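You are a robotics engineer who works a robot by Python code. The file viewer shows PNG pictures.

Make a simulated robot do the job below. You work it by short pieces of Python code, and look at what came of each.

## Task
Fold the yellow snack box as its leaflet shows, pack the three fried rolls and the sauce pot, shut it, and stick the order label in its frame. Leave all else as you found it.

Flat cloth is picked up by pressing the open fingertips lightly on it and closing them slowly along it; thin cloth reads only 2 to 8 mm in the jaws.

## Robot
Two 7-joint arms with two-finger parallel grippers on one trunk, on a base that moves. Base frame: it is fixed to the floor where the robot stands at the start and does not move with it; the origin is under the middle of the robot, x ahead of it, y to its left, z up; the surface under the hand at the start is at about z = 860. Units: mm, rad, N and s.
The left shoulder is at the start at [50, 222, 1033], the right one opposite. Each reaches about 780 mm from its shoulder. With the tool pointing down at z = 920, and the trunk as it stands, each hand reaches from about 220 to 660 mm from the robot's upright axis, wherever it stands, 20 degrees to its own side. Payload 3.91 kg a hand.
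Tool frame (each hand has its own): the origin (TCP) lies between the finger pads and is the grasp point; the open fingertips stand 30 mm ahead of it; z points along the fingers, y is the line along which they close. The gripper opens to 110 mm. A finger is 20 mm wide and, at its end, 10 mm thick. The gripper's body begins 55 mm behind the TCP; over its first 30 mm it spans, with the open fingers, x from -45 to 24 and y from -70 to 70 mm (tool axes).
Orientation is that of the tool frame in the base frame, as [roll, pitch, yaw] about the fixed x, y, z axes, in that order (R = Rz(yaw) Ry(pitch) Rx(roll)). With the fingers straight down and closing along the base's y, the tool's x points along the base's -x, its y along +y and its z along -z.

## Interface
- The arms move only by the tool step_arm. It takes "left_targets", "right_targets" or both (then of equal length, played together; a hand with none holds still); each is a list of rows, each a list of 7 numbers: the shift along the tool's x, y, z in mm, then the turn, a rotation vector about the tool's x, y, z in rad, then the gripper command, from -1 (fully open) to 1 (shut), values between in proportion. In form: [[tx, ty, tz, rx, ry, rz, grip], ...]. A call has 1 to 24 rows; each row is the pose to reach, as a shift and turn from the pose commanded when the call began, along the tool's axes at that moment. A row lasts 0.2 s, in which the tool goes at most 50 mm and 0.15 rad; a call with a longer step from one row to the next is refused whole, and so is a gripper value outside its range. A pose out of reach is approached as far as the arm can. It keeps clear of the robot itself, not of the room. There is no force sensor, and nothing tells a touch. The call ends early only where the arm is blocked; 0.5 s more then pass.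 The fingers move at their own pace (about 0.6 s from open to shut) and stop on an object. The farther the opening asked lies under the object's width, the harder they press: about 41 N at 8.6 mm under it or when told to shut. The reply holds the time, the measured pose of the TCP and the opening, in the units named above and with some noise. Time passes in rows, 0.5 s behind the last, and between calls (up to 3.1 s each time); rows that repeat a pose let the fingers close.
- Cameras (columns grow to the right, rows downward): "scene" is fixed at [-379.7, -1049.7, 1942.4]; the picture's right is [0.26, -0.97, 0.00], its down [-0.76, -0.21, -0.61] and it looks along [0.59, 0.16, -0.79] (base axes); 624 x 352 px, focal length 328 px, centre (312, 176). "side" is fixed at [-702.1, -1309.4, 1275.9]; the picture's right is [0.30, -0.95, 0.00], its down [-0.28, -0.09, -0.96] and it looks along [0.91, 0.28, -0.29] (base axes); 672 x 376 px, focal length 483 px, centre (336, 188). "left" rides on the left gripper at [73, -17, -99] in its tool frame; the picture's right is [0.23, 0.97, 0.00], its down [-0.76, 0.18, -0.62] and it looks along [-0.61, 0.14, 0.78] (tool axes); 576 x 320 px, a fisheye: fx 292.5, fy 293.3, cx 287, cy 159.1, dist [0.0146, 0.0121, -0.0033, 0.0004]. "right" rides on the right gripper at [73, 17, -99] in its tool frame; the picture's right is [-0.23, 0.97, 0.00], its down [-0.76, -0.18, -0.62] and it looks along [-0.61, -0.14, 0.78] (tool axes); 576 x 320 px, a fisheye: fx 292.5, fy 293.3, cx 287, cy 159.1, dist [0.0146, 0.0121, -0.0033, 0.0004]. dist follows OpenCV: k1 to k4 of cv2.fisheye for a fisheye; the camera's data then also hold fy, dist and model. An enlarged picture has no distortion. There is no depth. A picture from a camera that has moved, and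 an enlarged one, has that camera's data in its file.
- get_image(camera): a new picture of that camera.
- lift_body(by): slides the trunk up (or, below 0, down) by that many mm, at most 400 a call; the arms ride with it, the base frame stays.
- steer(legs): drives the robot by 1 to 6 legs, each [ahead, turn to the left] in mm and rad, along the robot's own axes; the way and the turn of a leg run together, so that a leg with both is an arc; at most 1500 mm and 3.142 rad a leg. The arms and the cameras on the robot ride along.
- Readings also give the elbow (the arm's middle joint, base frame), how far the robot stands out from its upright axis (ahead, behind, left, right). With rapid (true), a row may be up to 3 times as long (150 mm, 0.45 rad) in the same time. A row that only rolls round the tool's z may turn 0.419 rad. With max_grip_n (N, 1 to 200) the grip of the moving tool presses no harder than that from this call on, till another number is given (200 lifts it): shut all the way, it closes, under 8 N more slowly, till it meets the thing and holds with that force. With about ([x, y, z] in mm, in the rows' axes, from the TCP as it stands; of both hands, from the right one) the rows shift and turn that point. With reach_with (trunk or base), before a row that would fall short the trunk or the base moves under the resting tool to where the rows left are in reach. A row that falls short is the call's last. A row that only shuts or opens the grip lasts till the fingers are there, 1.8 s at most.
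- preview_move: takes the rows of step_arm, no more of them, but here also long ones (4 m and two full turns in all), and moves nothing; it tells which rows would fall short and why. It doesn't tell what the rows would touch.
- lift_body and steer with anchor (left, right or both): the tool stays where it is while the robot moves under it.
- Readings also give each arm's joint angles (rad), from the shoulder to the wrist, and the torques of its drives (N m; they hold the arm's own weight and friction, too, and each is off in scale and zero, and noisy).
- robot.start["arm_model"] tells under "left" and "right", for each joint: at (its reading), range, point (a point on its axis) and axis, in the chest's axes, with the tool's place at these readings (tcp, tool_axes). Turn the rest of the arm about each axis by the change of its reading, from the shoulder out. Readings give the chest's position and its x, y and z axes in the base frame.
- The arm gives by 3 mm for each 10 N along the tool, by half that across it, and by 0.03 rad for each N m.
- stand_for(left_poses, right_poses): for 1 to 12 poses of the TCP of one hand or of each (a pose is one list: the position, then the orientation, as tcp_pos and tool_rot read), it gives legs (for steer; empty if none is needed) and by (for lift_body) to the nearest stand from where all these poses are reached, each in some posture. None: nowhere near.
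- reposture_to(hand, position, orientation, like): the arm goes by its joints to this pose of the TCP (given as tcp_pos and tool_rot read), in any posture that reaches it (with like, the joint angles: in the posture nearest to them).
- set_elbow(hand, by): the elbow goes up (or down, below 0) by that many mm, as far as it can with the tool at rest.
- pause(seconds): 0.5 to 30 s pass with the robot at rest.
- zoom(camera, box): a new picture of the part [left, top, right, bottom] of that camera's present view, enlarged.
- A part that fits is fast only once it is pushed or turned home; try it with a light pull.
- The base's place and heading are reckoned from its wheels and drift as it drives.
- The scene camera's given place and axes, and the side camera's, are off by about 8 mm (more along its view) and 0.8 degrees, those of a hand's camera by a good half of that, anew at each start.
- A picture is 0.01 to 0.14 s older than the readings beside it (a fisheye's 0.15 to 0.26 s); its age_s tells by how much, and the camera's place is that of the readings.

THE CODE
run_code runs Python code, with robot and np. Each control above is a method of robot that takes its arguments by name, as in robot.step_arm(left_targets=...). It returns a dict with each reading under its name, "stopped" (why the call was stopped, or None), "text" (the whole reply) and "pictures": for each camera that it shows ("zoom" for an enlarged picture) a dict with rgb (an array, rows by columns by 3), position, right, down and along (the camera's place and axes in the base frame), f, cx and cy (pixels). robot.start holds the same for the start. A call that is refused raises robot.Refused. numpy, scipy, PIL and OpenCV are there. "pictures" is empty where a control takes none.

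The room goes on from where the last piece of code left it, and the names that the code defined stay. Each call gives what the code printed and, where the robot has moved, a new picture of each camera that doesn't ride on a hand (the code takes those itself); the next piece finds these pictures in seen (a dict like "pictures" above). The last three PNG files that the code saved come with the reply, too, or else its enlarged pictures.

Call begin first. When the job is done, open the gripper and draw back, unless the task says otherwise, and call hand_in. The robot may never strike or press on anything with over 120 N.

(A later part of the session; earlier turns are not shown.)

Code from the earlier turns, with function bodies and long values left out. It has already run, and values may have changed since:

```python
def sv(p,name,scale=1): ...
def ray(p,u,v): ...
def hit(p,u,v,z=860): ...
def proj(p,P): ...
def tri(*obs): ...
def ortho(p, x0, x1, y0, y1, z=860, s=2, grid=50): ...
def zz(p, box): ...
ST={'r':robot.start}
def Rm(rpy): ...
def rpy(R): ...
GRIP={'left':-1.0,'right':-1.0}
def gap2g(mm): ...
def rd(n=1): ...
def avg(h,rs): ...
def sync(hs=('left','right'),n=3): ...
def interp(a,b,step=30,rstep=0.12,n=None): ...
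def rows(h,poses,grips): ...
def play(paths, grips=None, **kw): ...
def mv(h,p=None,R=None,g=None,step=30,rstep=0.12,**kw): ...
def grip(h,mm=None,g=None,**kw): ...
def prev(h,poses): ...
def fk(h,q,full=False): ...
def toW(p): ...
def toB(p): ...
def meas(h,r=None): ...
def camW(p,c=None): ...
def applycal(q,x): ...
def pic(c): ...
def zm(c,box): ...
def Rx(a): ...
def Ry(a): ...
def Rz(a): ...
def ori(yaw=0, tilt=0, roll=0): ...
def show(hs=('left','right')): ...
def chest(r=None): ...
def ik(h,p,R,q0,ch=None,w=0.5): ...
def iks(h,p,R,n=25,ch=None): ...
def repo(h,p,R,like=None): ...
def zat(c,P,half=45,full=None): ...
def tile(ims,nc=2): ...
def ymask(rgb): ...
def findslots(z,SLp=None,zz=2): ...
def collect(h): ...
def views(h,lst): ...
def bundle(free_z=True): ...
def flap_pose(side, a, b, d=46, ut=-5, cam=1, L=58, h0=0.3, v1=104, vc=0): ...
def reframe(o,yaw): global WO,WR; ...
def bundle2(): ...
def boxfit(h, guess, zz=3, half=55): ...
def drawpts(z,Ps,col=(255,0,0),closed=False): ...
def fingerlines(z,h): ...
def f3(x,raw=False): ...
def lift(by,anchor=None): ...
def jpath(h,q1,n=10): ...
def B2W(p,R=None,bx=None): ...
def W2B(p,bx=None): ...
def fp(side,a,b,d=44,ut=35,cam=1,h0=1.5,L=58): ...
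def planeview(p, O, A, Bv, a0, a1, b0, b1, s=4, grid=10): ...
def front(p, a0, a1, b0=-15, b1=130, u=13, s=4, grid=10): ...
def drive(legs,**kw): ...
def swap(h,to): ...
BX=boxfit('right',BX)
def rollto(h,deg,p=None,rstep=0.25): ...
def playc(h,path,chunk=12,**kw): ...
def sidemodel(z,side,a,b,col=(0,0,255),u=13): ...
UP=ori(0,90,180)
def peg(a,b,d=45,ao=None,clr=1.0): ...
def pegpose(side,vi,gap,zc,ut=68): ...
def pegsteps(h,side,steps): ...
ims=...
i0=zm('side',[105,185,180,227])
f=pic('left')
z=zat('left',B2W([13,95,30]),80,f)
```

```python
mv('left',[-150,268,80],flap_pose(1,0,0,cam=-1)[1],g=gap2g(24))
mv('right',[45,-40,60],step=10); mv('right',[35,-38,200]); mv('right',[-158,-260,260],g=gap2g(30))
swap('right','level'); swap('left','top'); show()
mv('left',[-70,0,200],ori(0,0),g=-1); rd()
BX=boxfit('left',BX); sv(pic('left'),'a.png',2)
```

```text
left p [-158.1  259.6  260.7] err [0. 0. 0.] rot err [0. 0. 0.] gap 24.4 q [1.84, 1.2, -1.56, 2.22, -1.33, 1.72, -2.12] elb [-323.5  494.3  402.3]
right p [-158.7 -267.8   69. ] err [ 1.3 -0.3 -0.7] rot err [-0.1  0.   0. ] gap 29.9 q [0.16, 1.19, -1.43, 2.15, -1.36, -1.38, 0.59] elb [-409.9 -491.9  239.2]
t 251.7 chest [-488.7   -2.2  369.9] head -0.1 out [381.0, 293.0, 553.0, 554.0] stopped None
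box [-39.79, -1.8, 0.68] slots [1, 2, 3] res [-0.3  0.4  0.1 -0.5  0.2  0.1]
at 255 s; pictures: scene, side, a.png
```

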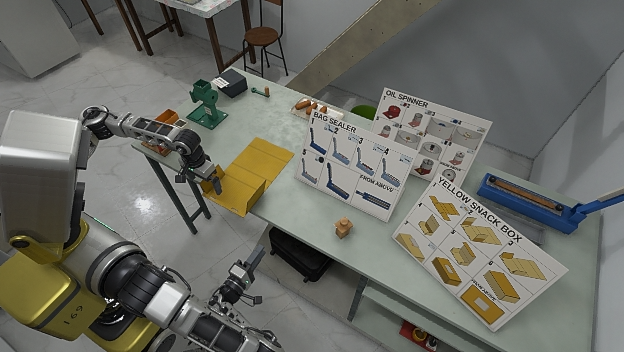

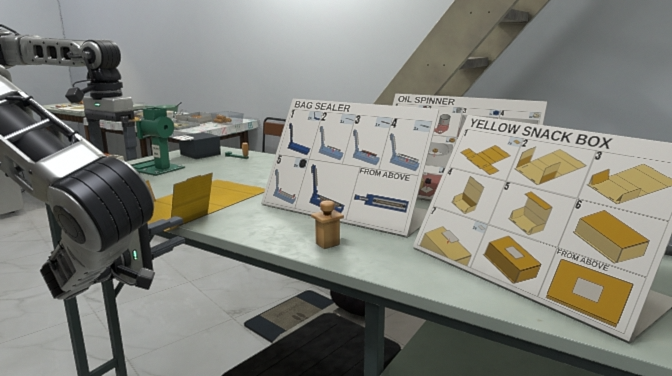

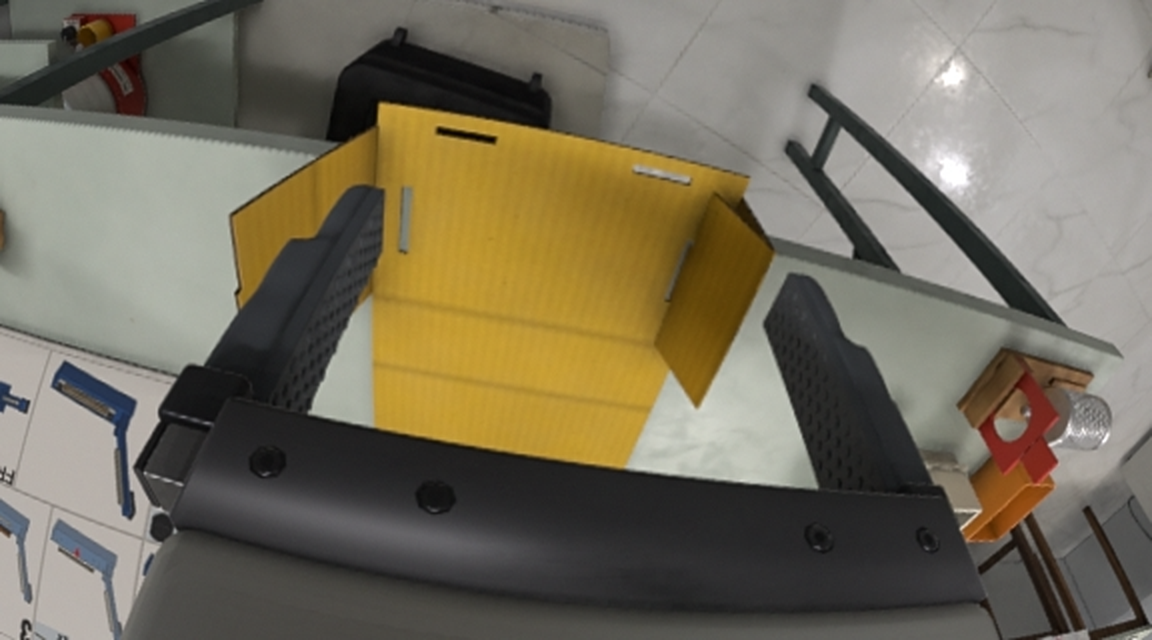

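```python
mv('left',[45,40,180],g=gap2g(36)); mv('left',[45,40,40],step=20); mv('left',[45,40,26],step=3)
p,R=fp(-1,77.4,0,ut=-35,cam=1); mv('right',p+[0,-30,0],R,g=gap2g(30)); mv('right',*fp(-1,77.4,0,ut=-2,cam=1)); rd(); show()
f=pic('right'); z=zat('right',B2W([13,-125,105]),70,f); sv(tile([f,fingerlines(sidemodel(z,-1,77.4,0),'right')]),'a.png',1.3)
print(prev('right',[fp(-1,82,b,ut=33,cam=1) for b in range(0,151,10)]))
```

```text
left p [44.3 41.4 32.2] err [-0.7  1.4  6.2] rot err [-0.  -0.2 -0.2] gap 36.3 q [1.36, 0.1, -1.75, 0.95, -1.62, 1.28, -2.29] elb [-151.7  236.6  306.3]
right p [ -69.2 -128.9   99.9] err [ 1.1 -0.5 -1.1] rot err [-0.2  0.2  0.2] gap 29.9 q [0.29, 0.7, -1.24, 2.07, -1.09, -1.24, 1.87] elb [-355.5 -398.7  140. ]
t 266.0 chest [-490.1   -1.9  368.6] head -0.1 out [582.0, 293.0, 302.0, 467.0] stopped None
every row is in reach
at 266 s; pictures: scene, side, a.png
```

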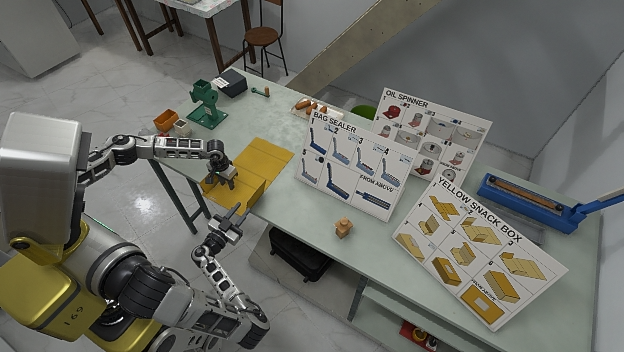

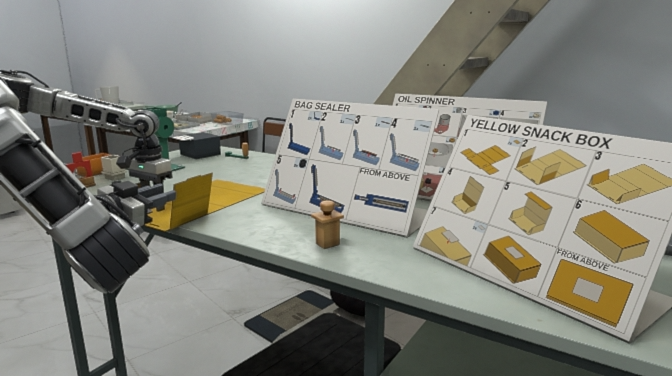

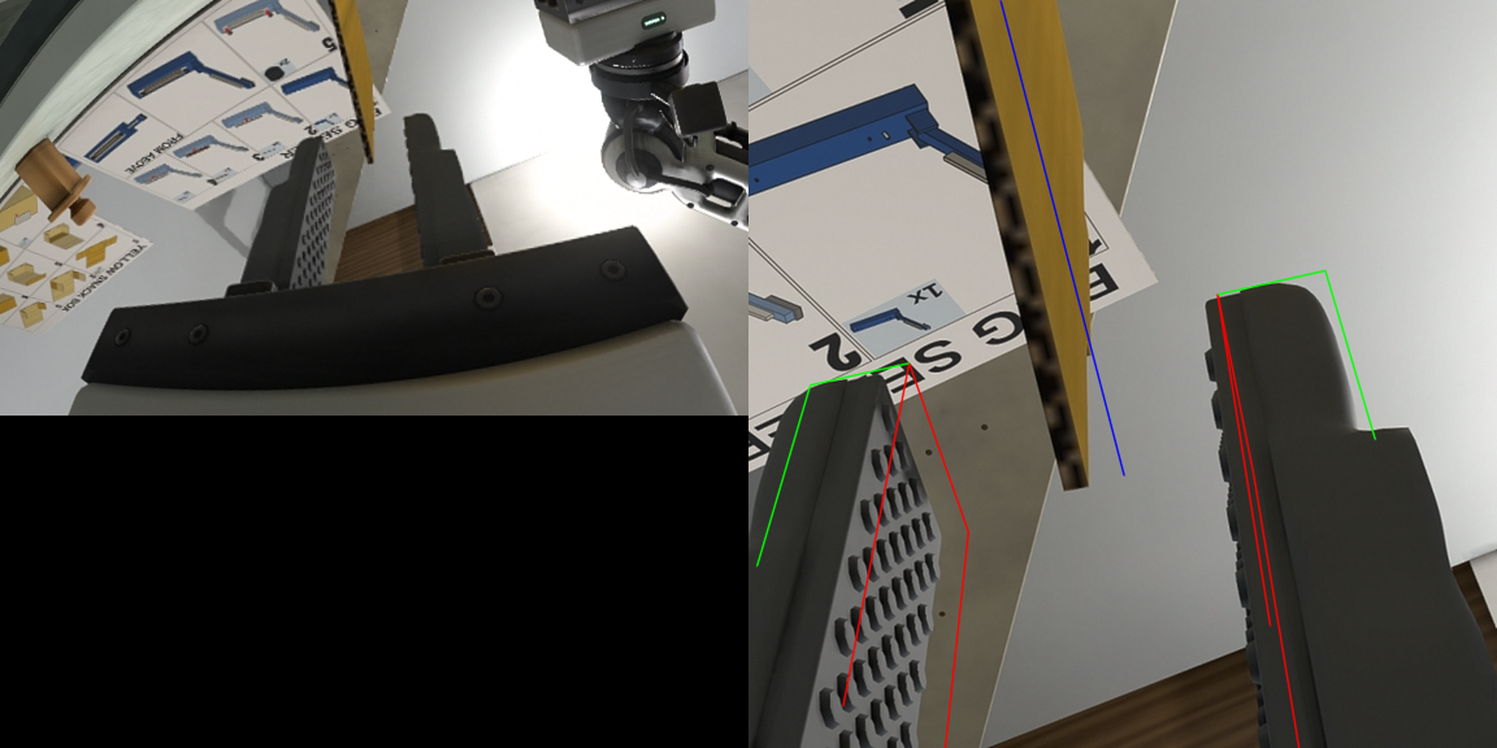

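```python
mv('right',*fp(-1,76,0,ut=32,cam=1),step=10); grip('right',g=1,max_grip_n=10); show(['right'])
playc('right',[fp(-1,a,0,ut=32,cam=1) for a in np.arange(80,121,4)])
playc('right',[fp(-1,a,(120-a)*1.0,ut=32,cam=1) for a in np.arange(115,84,-5)])
playc('right',[fp(-1,85,b,ut=32,cam=1) for b in np.r_[np.arange(40,146,5),148]]); rd(); show()
f=pic('right'); z=zat('right',B2W([13,-90,35]),80,f)
playc('right',[fp(-1,82,b,ut=32,cam=1) for b in np.arange(143,102,-5)]); grip('right',26)
mv('right',*fp(-1,82,103,ut=-8,cam=1),step=12)
mv('right',*B2W([-60,-95,45],UP),g=gap2g(60)); rd(); show()
f=pic('right'); z2=zat('right',B2W([13,-85,35]),100,f); sv(tile([sidemodel(z,-1,85,148),front(z2,30,130,-10,90,s=6)]),'a.png',1.2)
```

```text
right p [ -35.1 -130.7   99.3] err [ 1.2 -0.3 -1.2] rot err [-0.1  0.2  0.2] gap 2.1 q [0.36, 0.68, -1.2, 1.99, -1.03, -1.18, 1.91] elb [-340.3 -395.3  143.3]
t 269.0 chest [-490.    -1.9  368.7] head -0.1 out [582.0, 293.0, 302.0, 461.0] stopped None
left p [44.2 41.3 32.2] err [-0.8  1.3  6.2] rot err [-0.  -0.3 -0.1] gap 36.3 q [1.36, 0.1, -1.75, 0.94, -1.62, 1.28, -2.29] elb [-149.6  237.   302.9]
right p [-36.1 -84.4  24.2] err [ 0.7 -0.1  0.1] rot err [-0.6 -0.   0. ] gap 2.3 q [0.69, 0.48, -1.75, 1.65, -0.95, -1.46, -0.51] elb [-265.6 -341.8  158.2]
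t 279.4 chest [-490.9   -1.7  369.5] head -0.1 out [582.0, 293.0, 302.0, 406.0] stopped None
left p [44.3 41.4 32.2] err [-0.7  1.4  6.2] rot err [ 0.  -0.3 -0.2] gap 36.3 q [1.36, 0.1, -1.75, 0.95, -1.62, 1.28, -2.29] elb [-150.5  234.9  306.2]
right p [-99.5 -97.8  43.6] err [-0.9 -0.2 -1.4] rot err [-0.2  0.2 -0.1] gap 60.1 q [0.7, 0.56, -1.89, 1.88, -0.98, -1.66, -1.2] elb [-267.5 -363.4  165.6]
t 287.1 chest [-490.8   -1.8  368.5] head -0.1 out [582.0, 293.0, 302.0, 429.0] stopped None
at 287 s; pictures: scene, side, a.png
```

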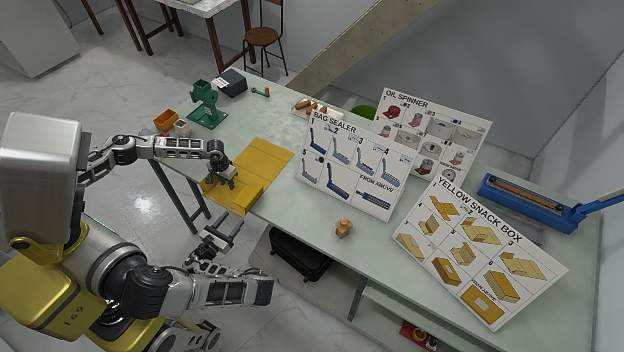

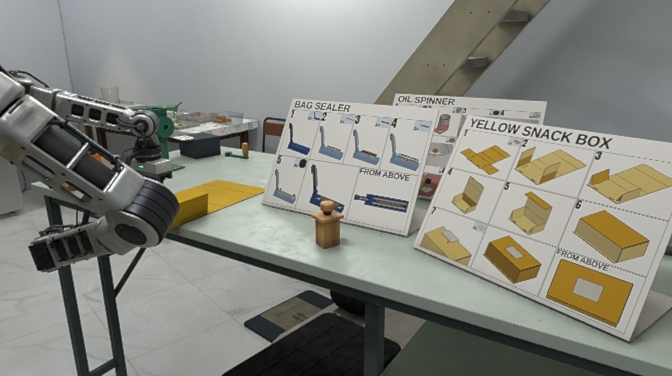

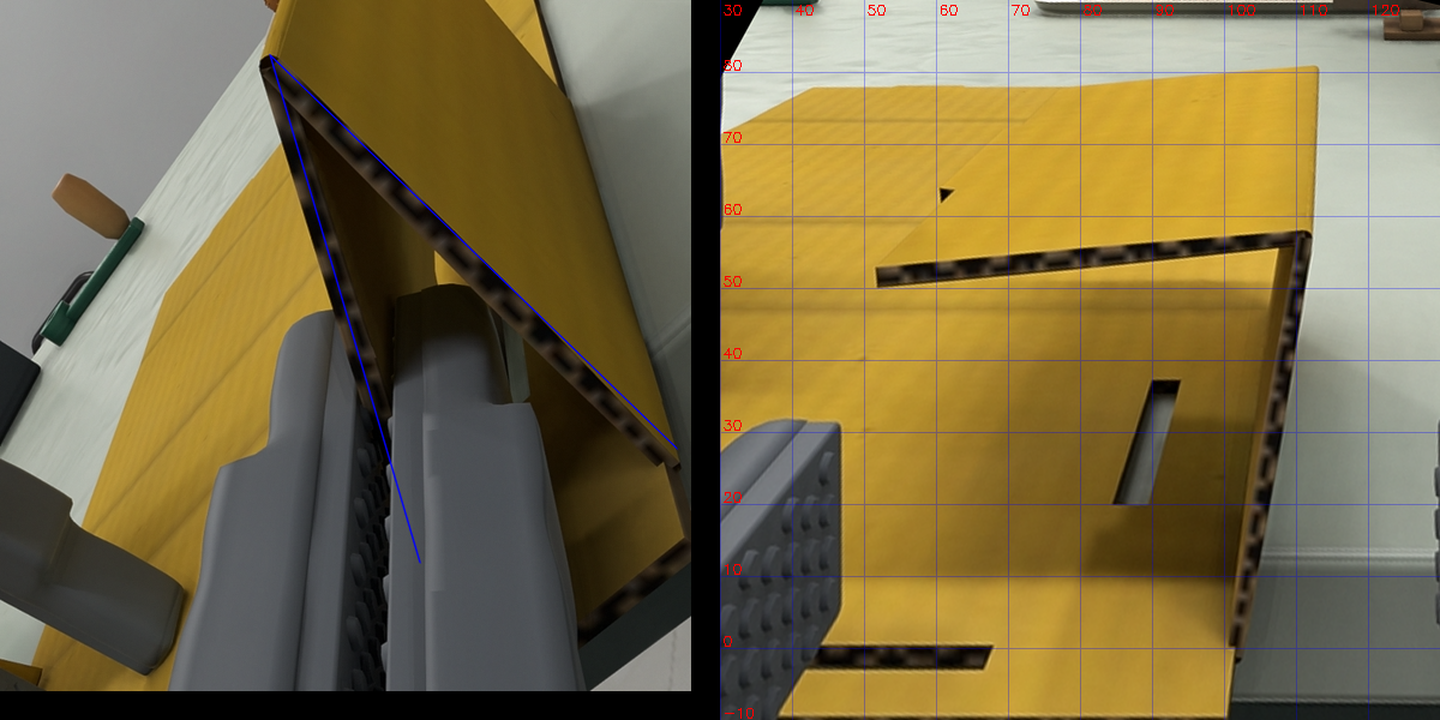

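```python
BX=BX+[0,1.0,0]
mv('right',*pegpose(-1,67,48,75,ut=-10),g=gap2g(48)); mv('right',*pegpose(-1,67,48,75),step=15)
pegsteps('right',-1,[(67,48,67),(66.9,48,60),(68.4,44.5,52),(71.5,41,46),(74.5,37.5,41.5),(78,34,38),(81.5,30.5,35),(85,27,32.5)]); rd(2); show(['right'])
def look(side=-1):
    return [front(zat('right',B2W([13,-100,35]),80),70,125,10,70,s=8),zat('left',B2W([70,-85,5]),50)]
ims=look()
pegsteps('right',-1,[(89,23,30.5)]); rd(3); show(['right']); ims+=look()
sv(tile(ims),'a.png',1.2)
```

```text
right p [ -0.9 -99.4  32.4] err [-0.3 -0.6 -0.1] rot err [-0.2  0.2 -0.1] gap 27.7 q [0.81, 0.49, -1.81, 1.61, -0.86, -1.42, -1.09] elb [-243.3 -343.5  176.7]
t 298.8 chest [-490.8   -1.7  369.3] head -0.1 out [582.0, 293.0, 302.0, 412.0] stopped None
right p [  -1.2 -101.3   29.7] err [-0.6 -0.5 -0.8] rot err [-0.1 -0.1 -0.1] gap 23.4 q [0.81, 0.5, -1.81, 1.6, -0.87, -1.42, -1.07] elb [-242.7 -345.4  178. ]
t 301.4 chest [-490.7   -1.6  369.3] head -0.1 out [582.0, 293.0, 302.0, 413.0] stopped None
at 302 s; pictures: scene, side, a.png
```

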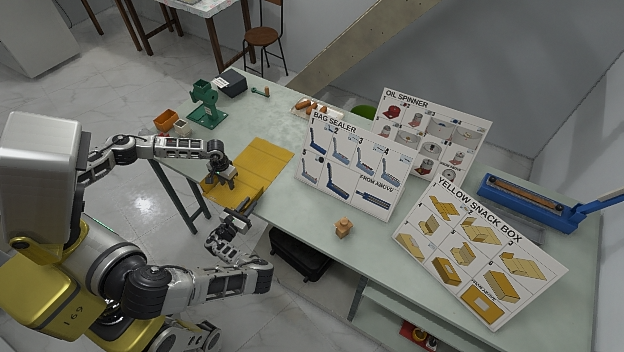

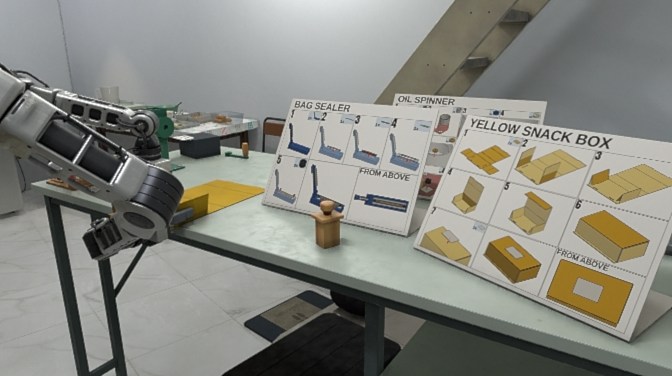

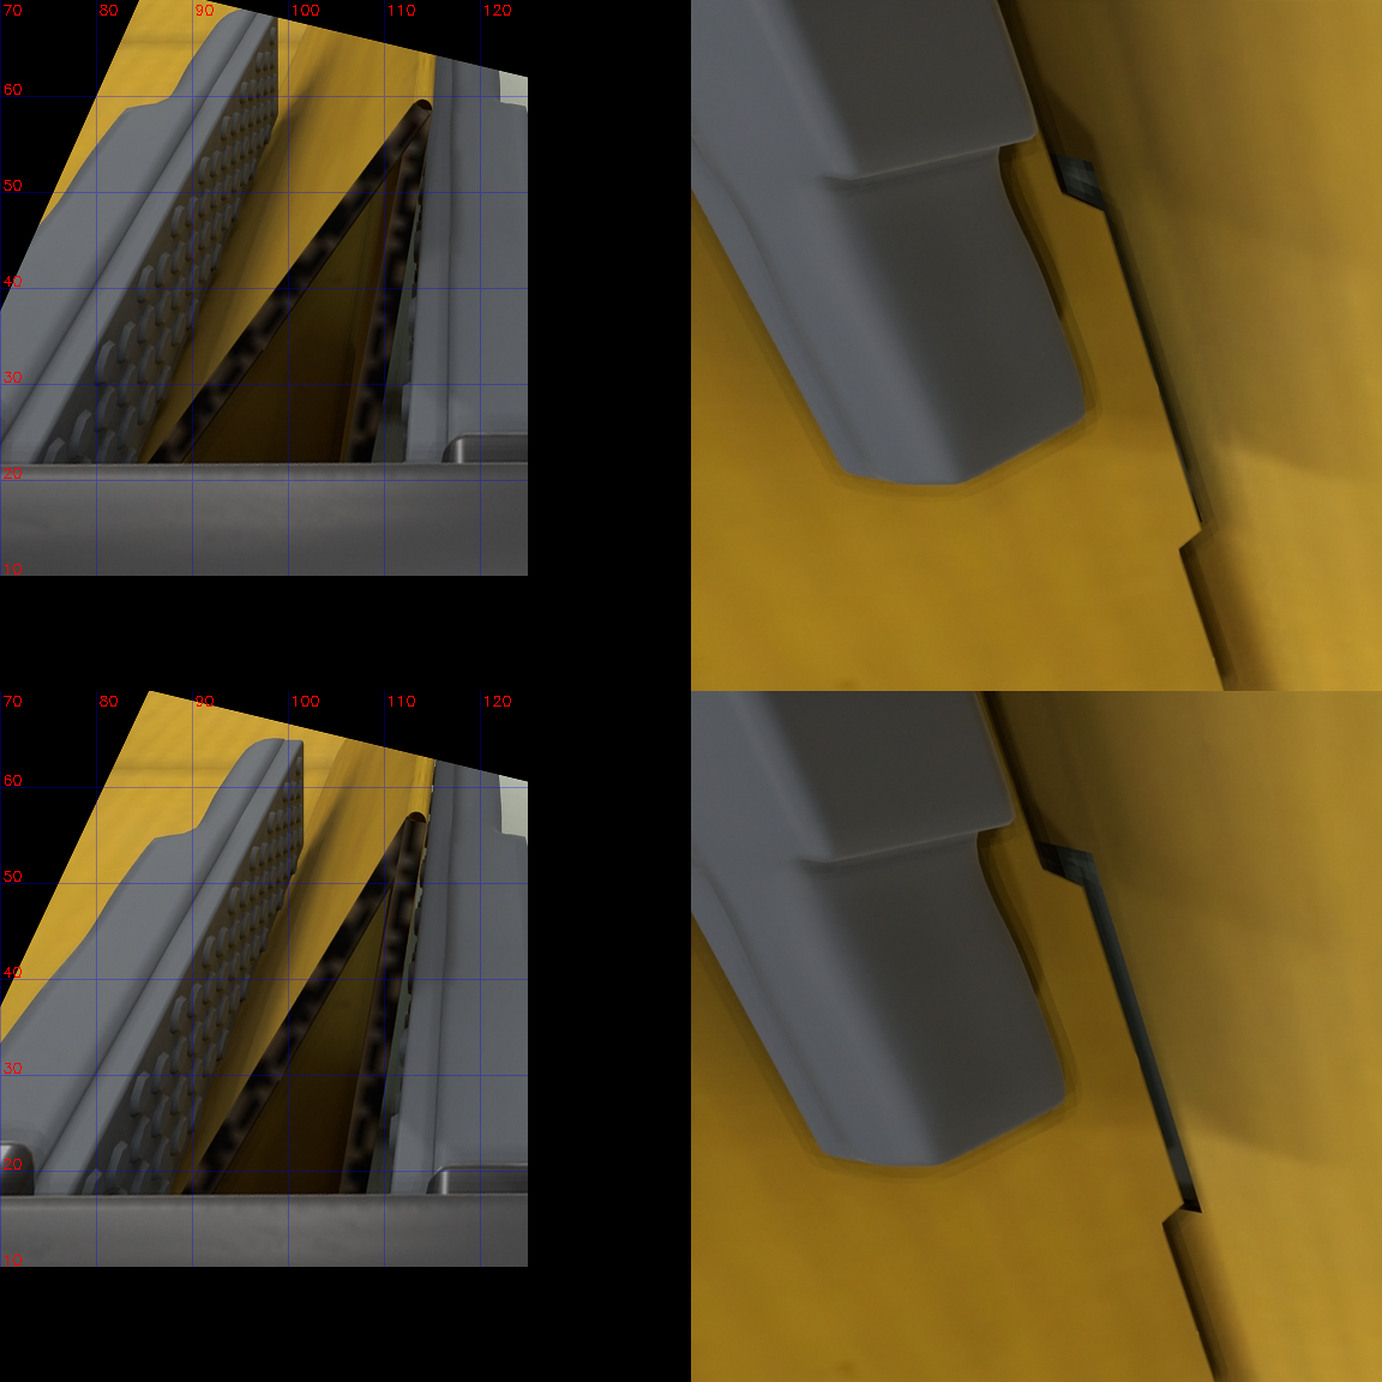

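```python
pegsteps('right',-1,[(88.5,19.5,28.5)]); rd(4); show(['right']); ims=look()
pegsteps('right',-1,[(86.5,19.5,28.5)]); rd(2); show(['right']); ims+=look()
sv(tile(ims),'a.png',1.2)
```

```text
right p [ -0.4 -99.4  27.7] err [ 0.2 -0.8 -0.8] rot err [-0.   0.   0.1] gap 19.5 q [0.8, 0.49, -1.81, 1.59, -0.87, -1.42, -1.07] elb [-241.7 -345.7  176. ]
t 304.1 chest [-490.7   -1.7  369.3] head -0.1 out [582.0, 293.0, 302.0, 412.0] stopped None
right p [ -0.4 -98.7  27.7] err [ 0.3 -2.2 -0.8] rot err [ 0.  -0.1 -0.3] gap 19.9 q [0.8, 0.48, -1.8, 1.59, -0.87, -1.42, -1.07] elb [-240.9 -341.6  178. ]
t 305.4 chest [-490.8   -2.1  369.3] head -0.1 out [582.0, 293.0, 302.0, 411.0] stopped None
at 305 s; pictures: scene, side, a.png
```

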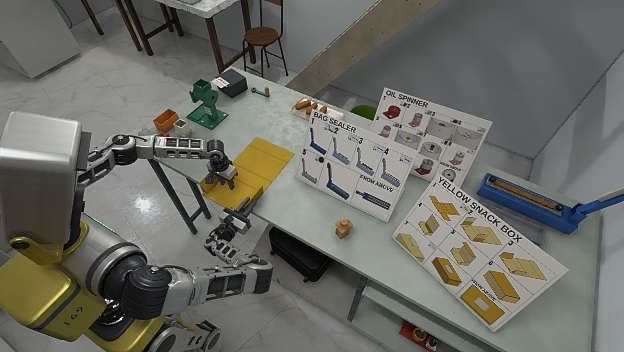

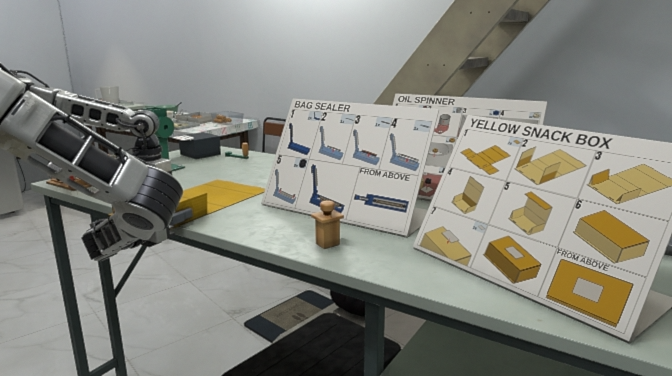

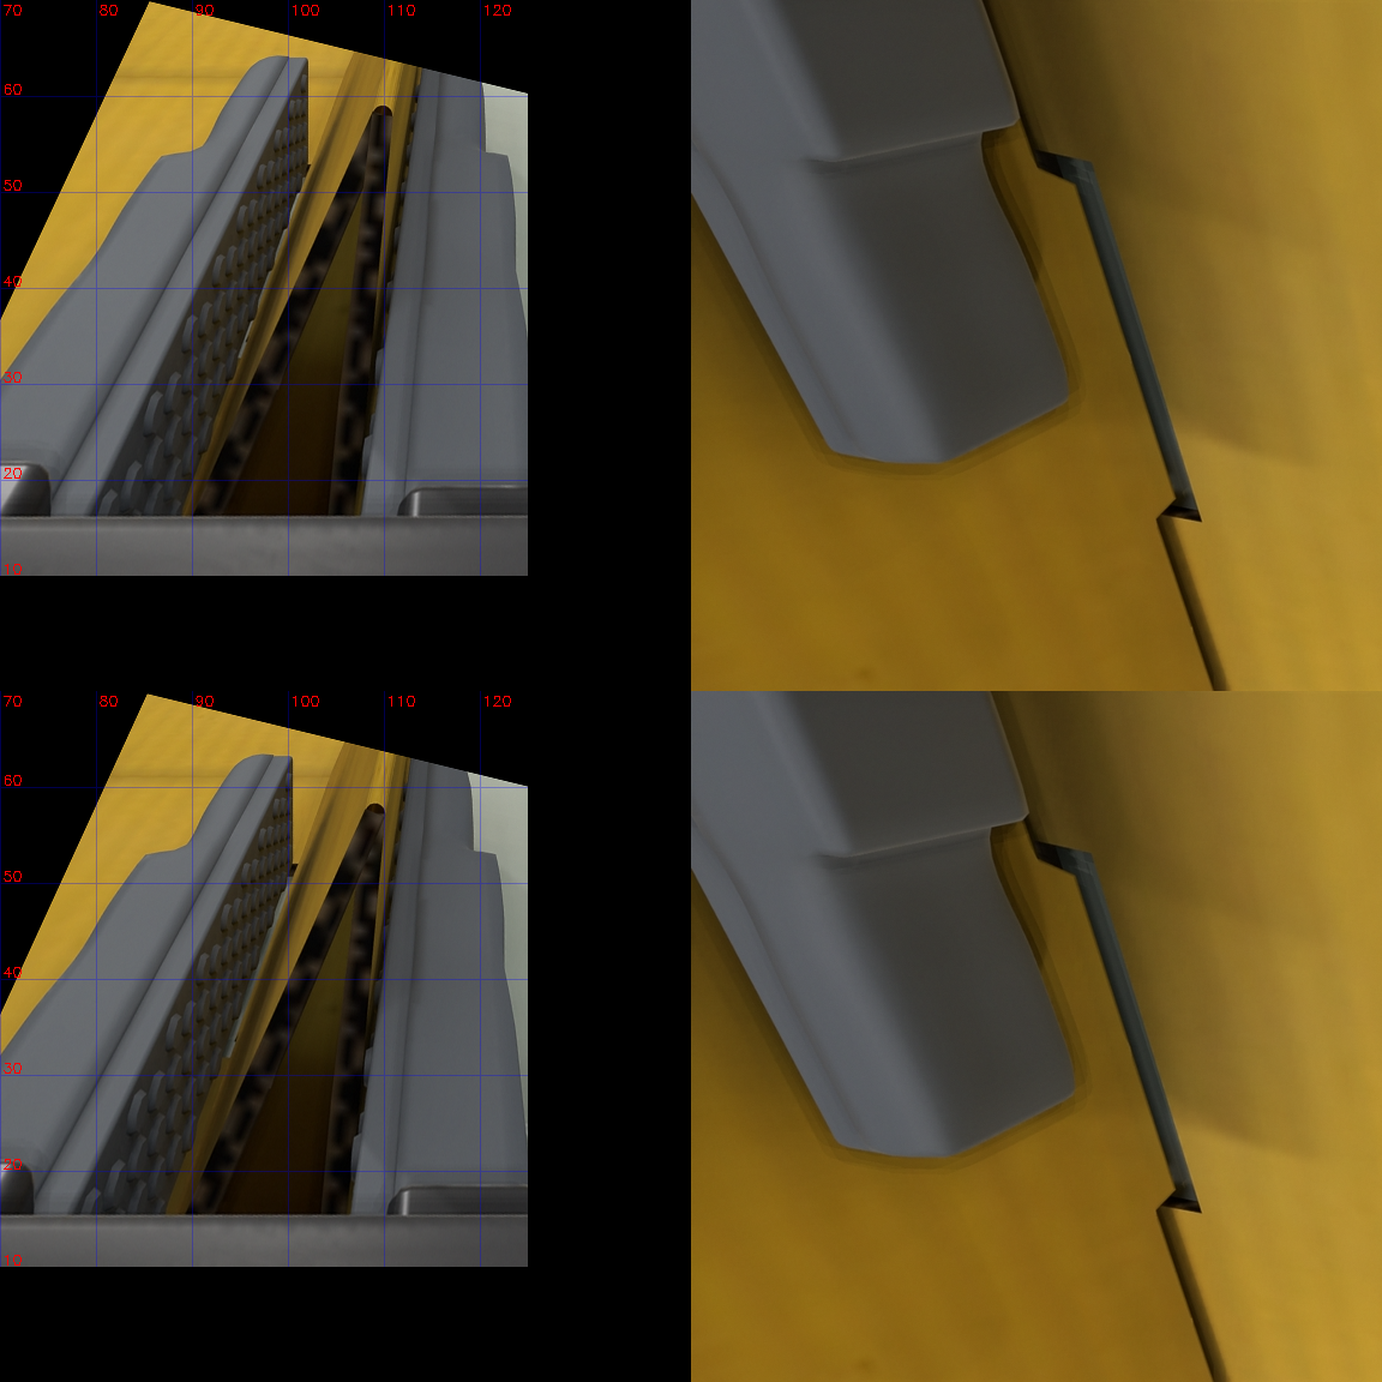

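```python
mv('right',*pegpose(-1,88,19.5,28.5)); grip('right',45); mv('right',*pegpose(-1,74,45,35,ut=-25),step=15); rd(4); show()
f=pic('right'); z=zat('right',B2W([13,-95,30]),80,f); sv(tile([f,zat('left',B2W([70,-85,5]),50),front(z,55,125,-10,75,s=7),z]),'a.png',1.2)
```

```text
left p [44.4 41.5 32.2] err [-0.6  1.5  6.2] rot err [-0.1 -0.4 -0.1] gap 35.9 q [1.37, 0.1, -1.75, 0.95, -1.62, 1.28, -2.29] elb [-150.7  240.   304.2]
right p [-93.3 -98.2  33.7] err [ 0.3 -0.3 -1.3] rot err [ 0. -0.  0.] gap 45.0 q [0.7, 0.55, -1.89, 1.83, -0.99, -1.64, -1.17] elb [-271.5 -357.3  162.7]
t 310.2 chest [-490.5   -2.6  366.6] head -0.1 out [582.0, 293.0, 302.0, 426.0] stopped None
at 310 s; pictures: scene, side, a.png
```

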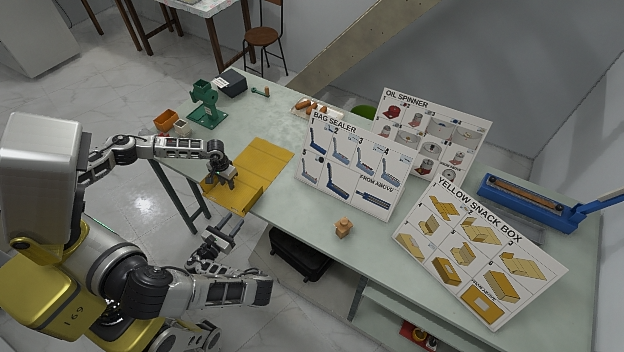

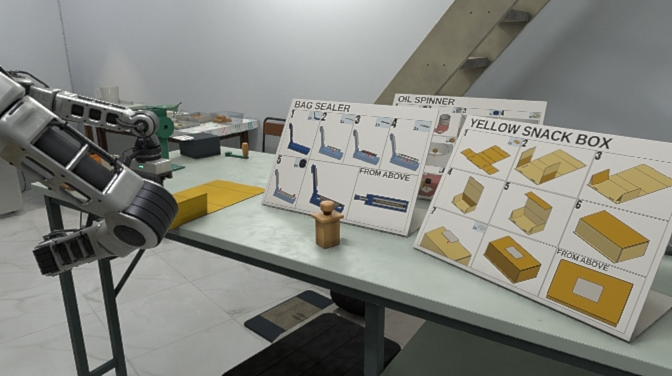

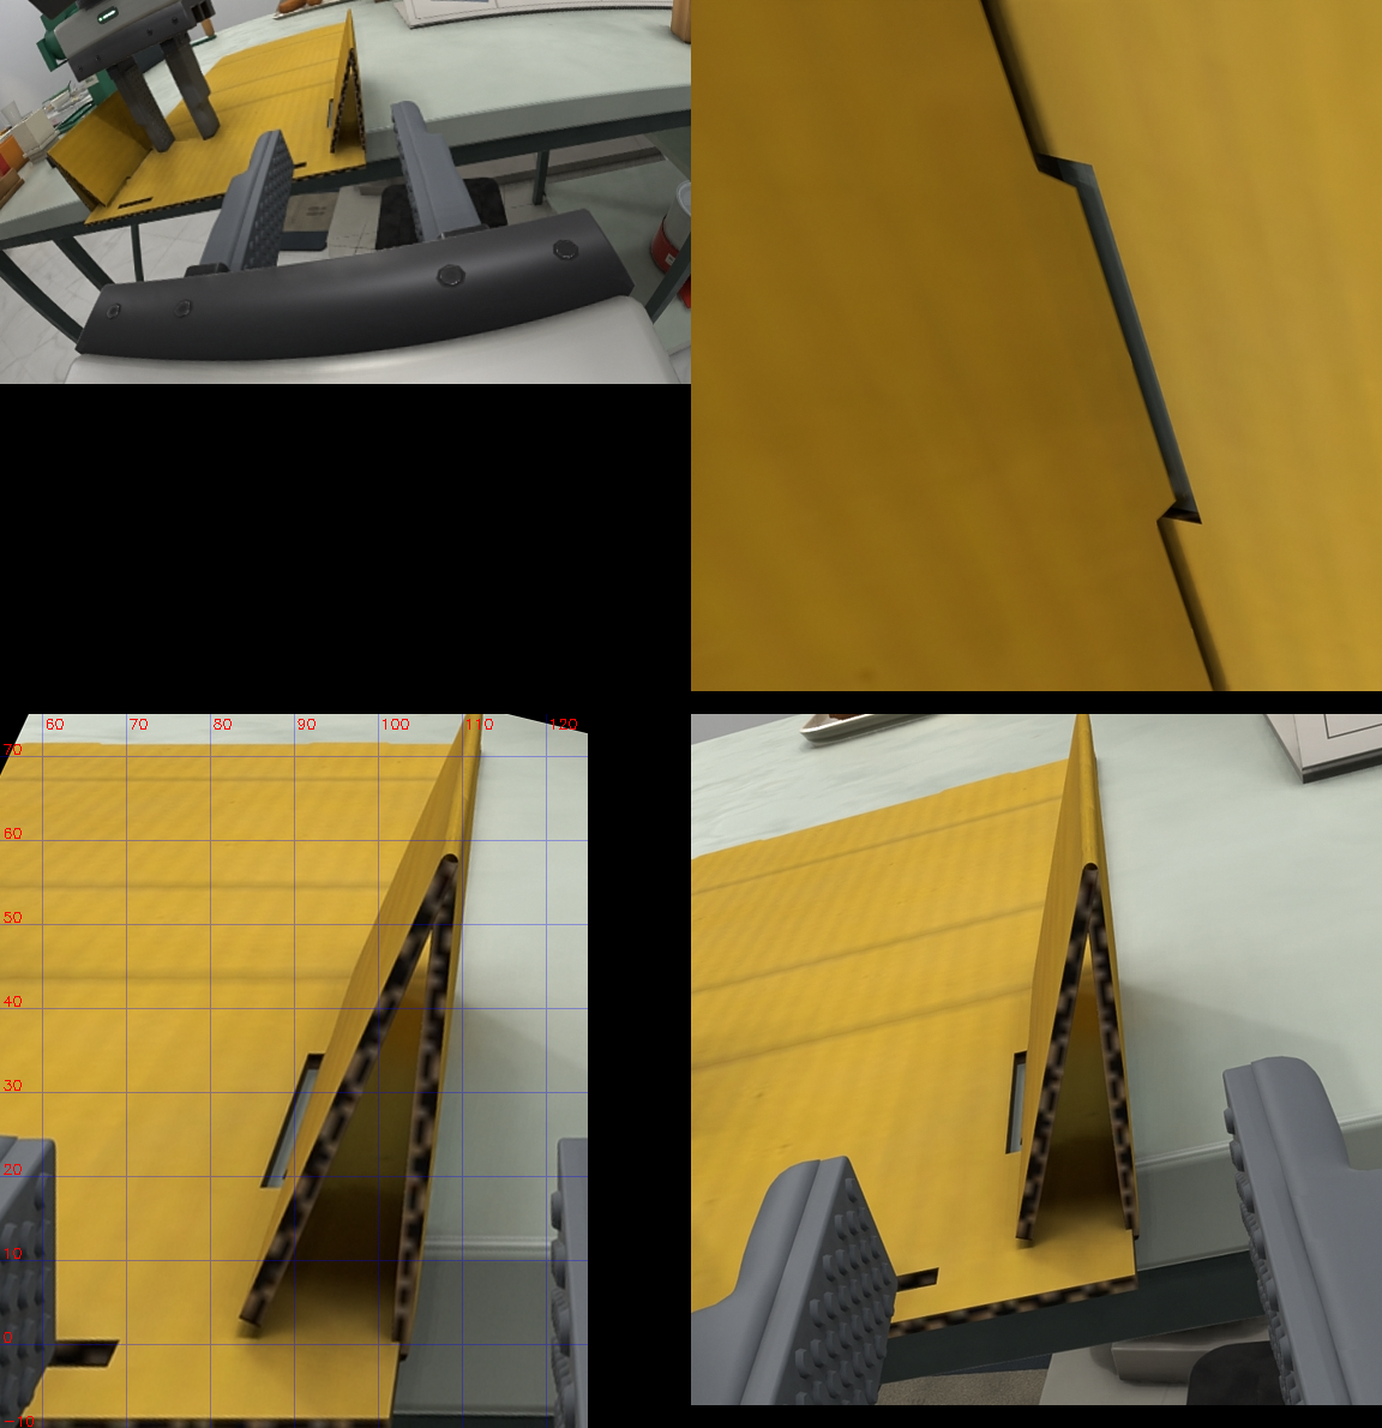

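```python
mv('right',[-160,-268,70],flap_pose(-1,0,0,cam=-1)[1],g=gap2g(24))
mv('left',[45,40,45],step=8); mv('left',[50,0,50],g=gap2g(90)); mv('left',[50,0,38]); mv('left',[50,0,28],step=4)
mv('left',[80,150,28],step=14); mv('left',[80,150,45],step=8); mv('left',[-40,150,200],ori(0,0),g=-1); rd(); show(['left'])
BX=boxfit('left',[-14,138,0]); sv(ortho(pic('left'),-40,340,-100,400,z=3,s=2.4,grid=20),'a.png')
```

```text
left p [-42.7 150.5 199. ] err [-2.7  0.5 -1. ] rot err [ 0.  -0.  -0.2] gap 109.6 q [1.69, 0.66, -1.66, 1.75, -1.49, 1.53, -2.08] elb [-197.6  392.4  398.9]
t 324.5 chest [-489.1   -2.5  371.5] head -0.1 out [496.0, 293.0, 452.0, 555.0] stopped None
box [-20.99, 129.12, -3.42] slots [2, 3] res [ 0.   0.2 -0.  -0.2]
at 324 s; pictures: scene, side, a.png
```

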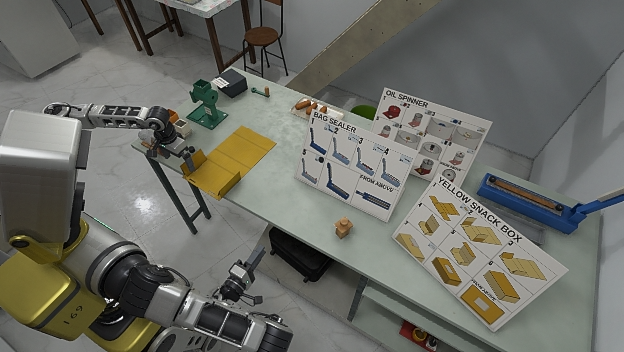

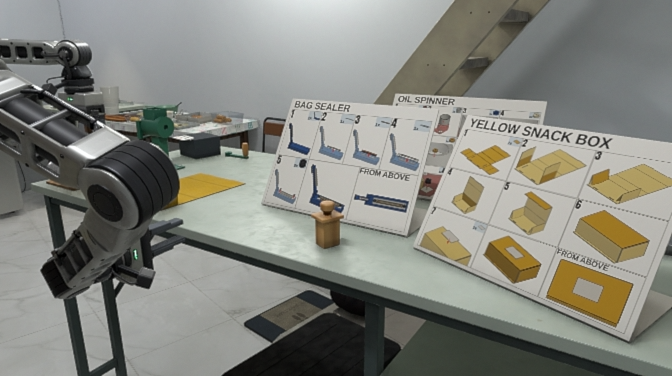

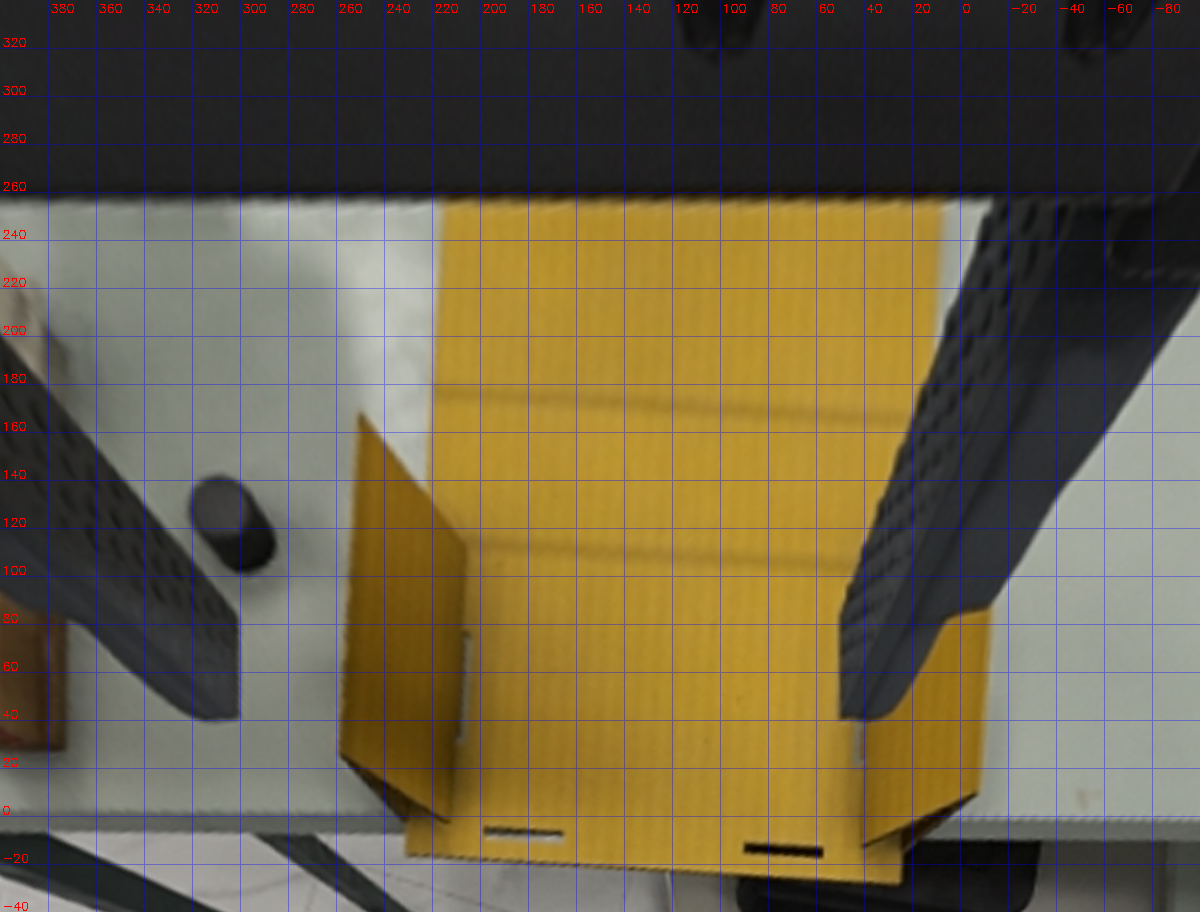

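```python
c=B2W([75,0,0])
mv('left',[c[0],c[1],140],ori(55,0),g=gap2g(86)); mv('left',[c[0],c[1],38],step=20); mv('left',[c[0],c[1],28],step=4)
mv('left',[58,148,28],ori(5,0),rstep=0.1); rd(); show(['left'])
sv(ortho(zm('scene',[130,55,420,230]),-60,420,-400,400,z=3,s=1.5,grid=50),'a.png')
```

```text
left p [ 57.9 147.5  33. ] err [-0.1 -0.5  5. ] rot err [ 0.  -0.1  0.6] gap 86.0 q [1.37, 0.35, -1.77, 1.04, -1.6, 1.25, -2.34] elb [-162.   308.6  312. ]
t 331.5 chest [-489.6   -2.   373.6] head -0.1 out [597.0, 293.0, 374.0, 555.0] stopped None
at 331 s; pictures: scene, side, a.png
```

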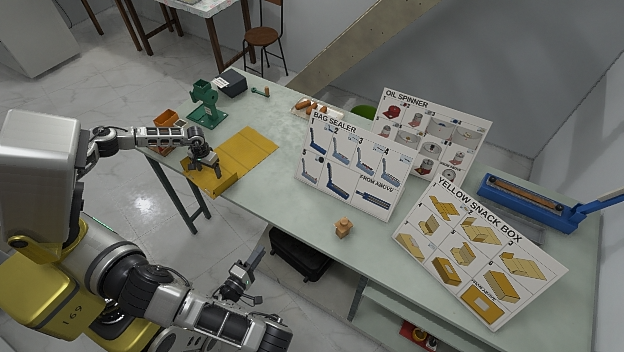

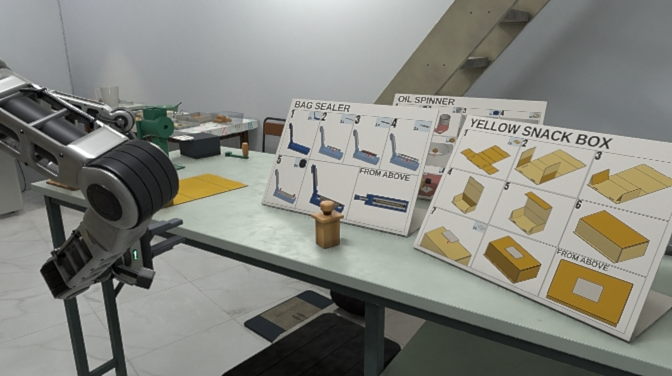

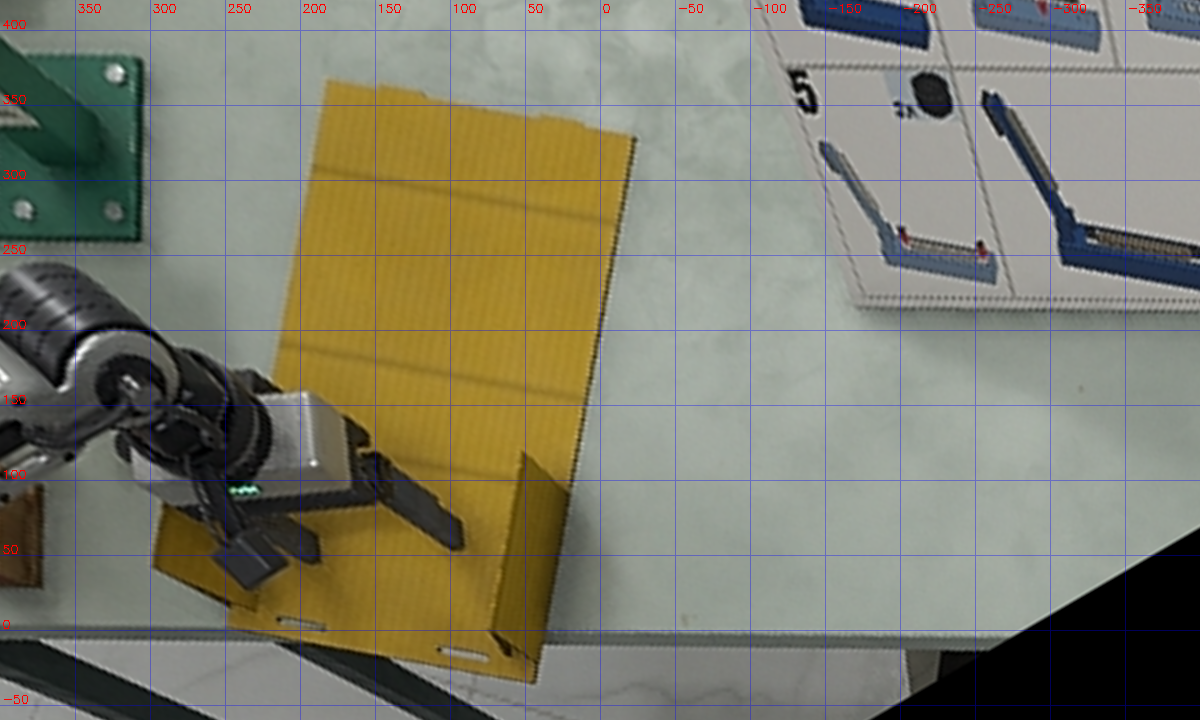

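```python
mv('left',[58,148,60],step=10); mv('left',[-40,140,200],ori(0,0),g=-1); rd()
BX=boxfit('left',[-14,143,-10]); 
def wallgrasp(side,yaw=180,u=70,up=0,bx=None):
    R=Rx(-side*6)@ori(yaw,0); tip=np.array([u,side*97,15.]); return B2W(tip-(30+up)*R[:,2],R,bx)
pth=rollto('left',-170,p=wallgrasp(-1,up=130)[0]); print(prev('left',pth[2::3]))
print(pth[-1][1].round(2),wallgrasp(-1)[1].round(2))
sv(ortho(pic('left'),-40,340,-100,400,z=3,s=2,grid=20),'a.png')
```

```text
box [-15.39, 151.11, -10.4] slots [2, 3] res [-0.  -0.2  0.   0.2]
every row is in reach
[[ 1.  -0.2 -0. ]
 [-0.2 -1.   0. ]
 [ 0.   0.  -1. ]] [[ 1.  -0.2  0. ]
 [-0.2 -1.   0.1]
 [-0.  -0.1 -1. ]]
at 335 s; pictures: scene, side, a.png
```

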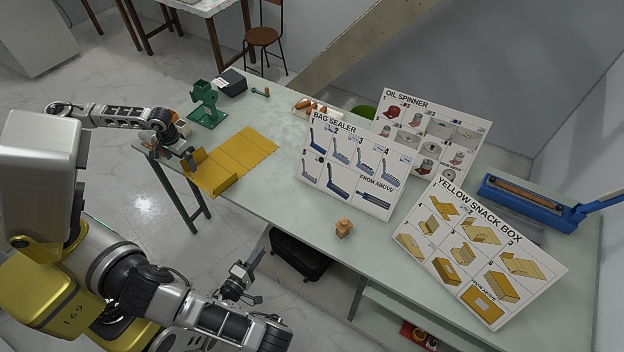

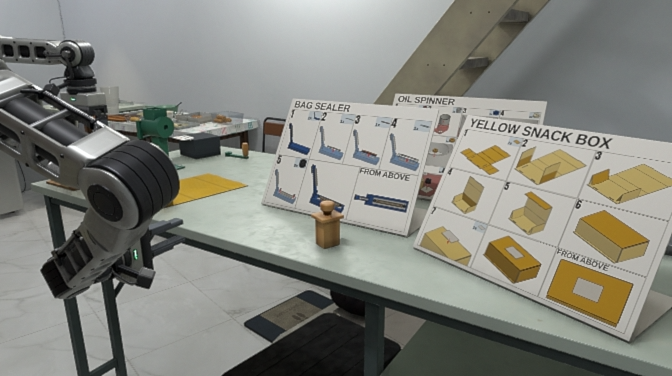

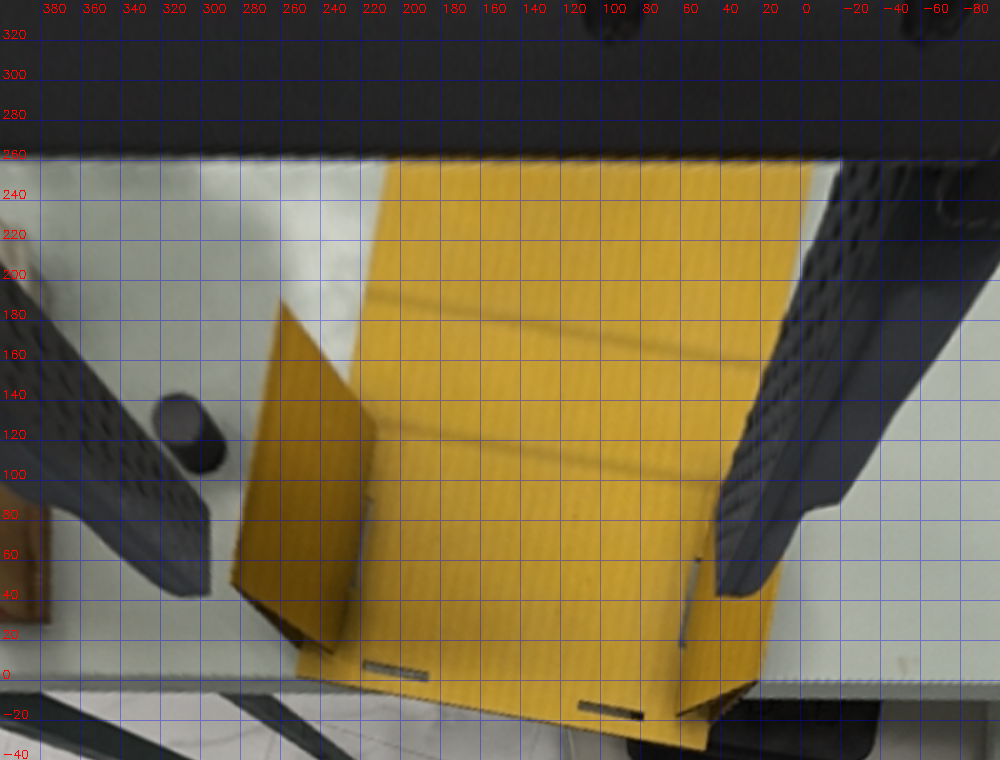

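```python
grip('left',44); playc('left',pth); mv('left',*wallgrasp(-1,u=95,up=70)); mv('left',*wallgrasp(-1,u=95),step=12); rd(); i0=pic('left')
grip('left',g=1,max_grip_n=10); rd(); show(['left'])
sv(tile([i0,pic('left'),zm('scene',[170,130,270,200])]),'a.png',1.3)
```

```text
left p [59.5 36.2 44. ] err [-0.5  0.8 -0.8] rot err [ 0.4  0.2 -0. ] gap 16.9 q [1.43, -0.03, -1.9, 0.79, -1.52, 1.31, 0.64] elb [-147.9  196.5  321.8]
t 351.4 chest [-488.4   -2.5  370.5] head -0.1 out [648.0, 293.0, 293.0, 555.0] stopped None
at 351 s; pictures: scene, side, a.png
```

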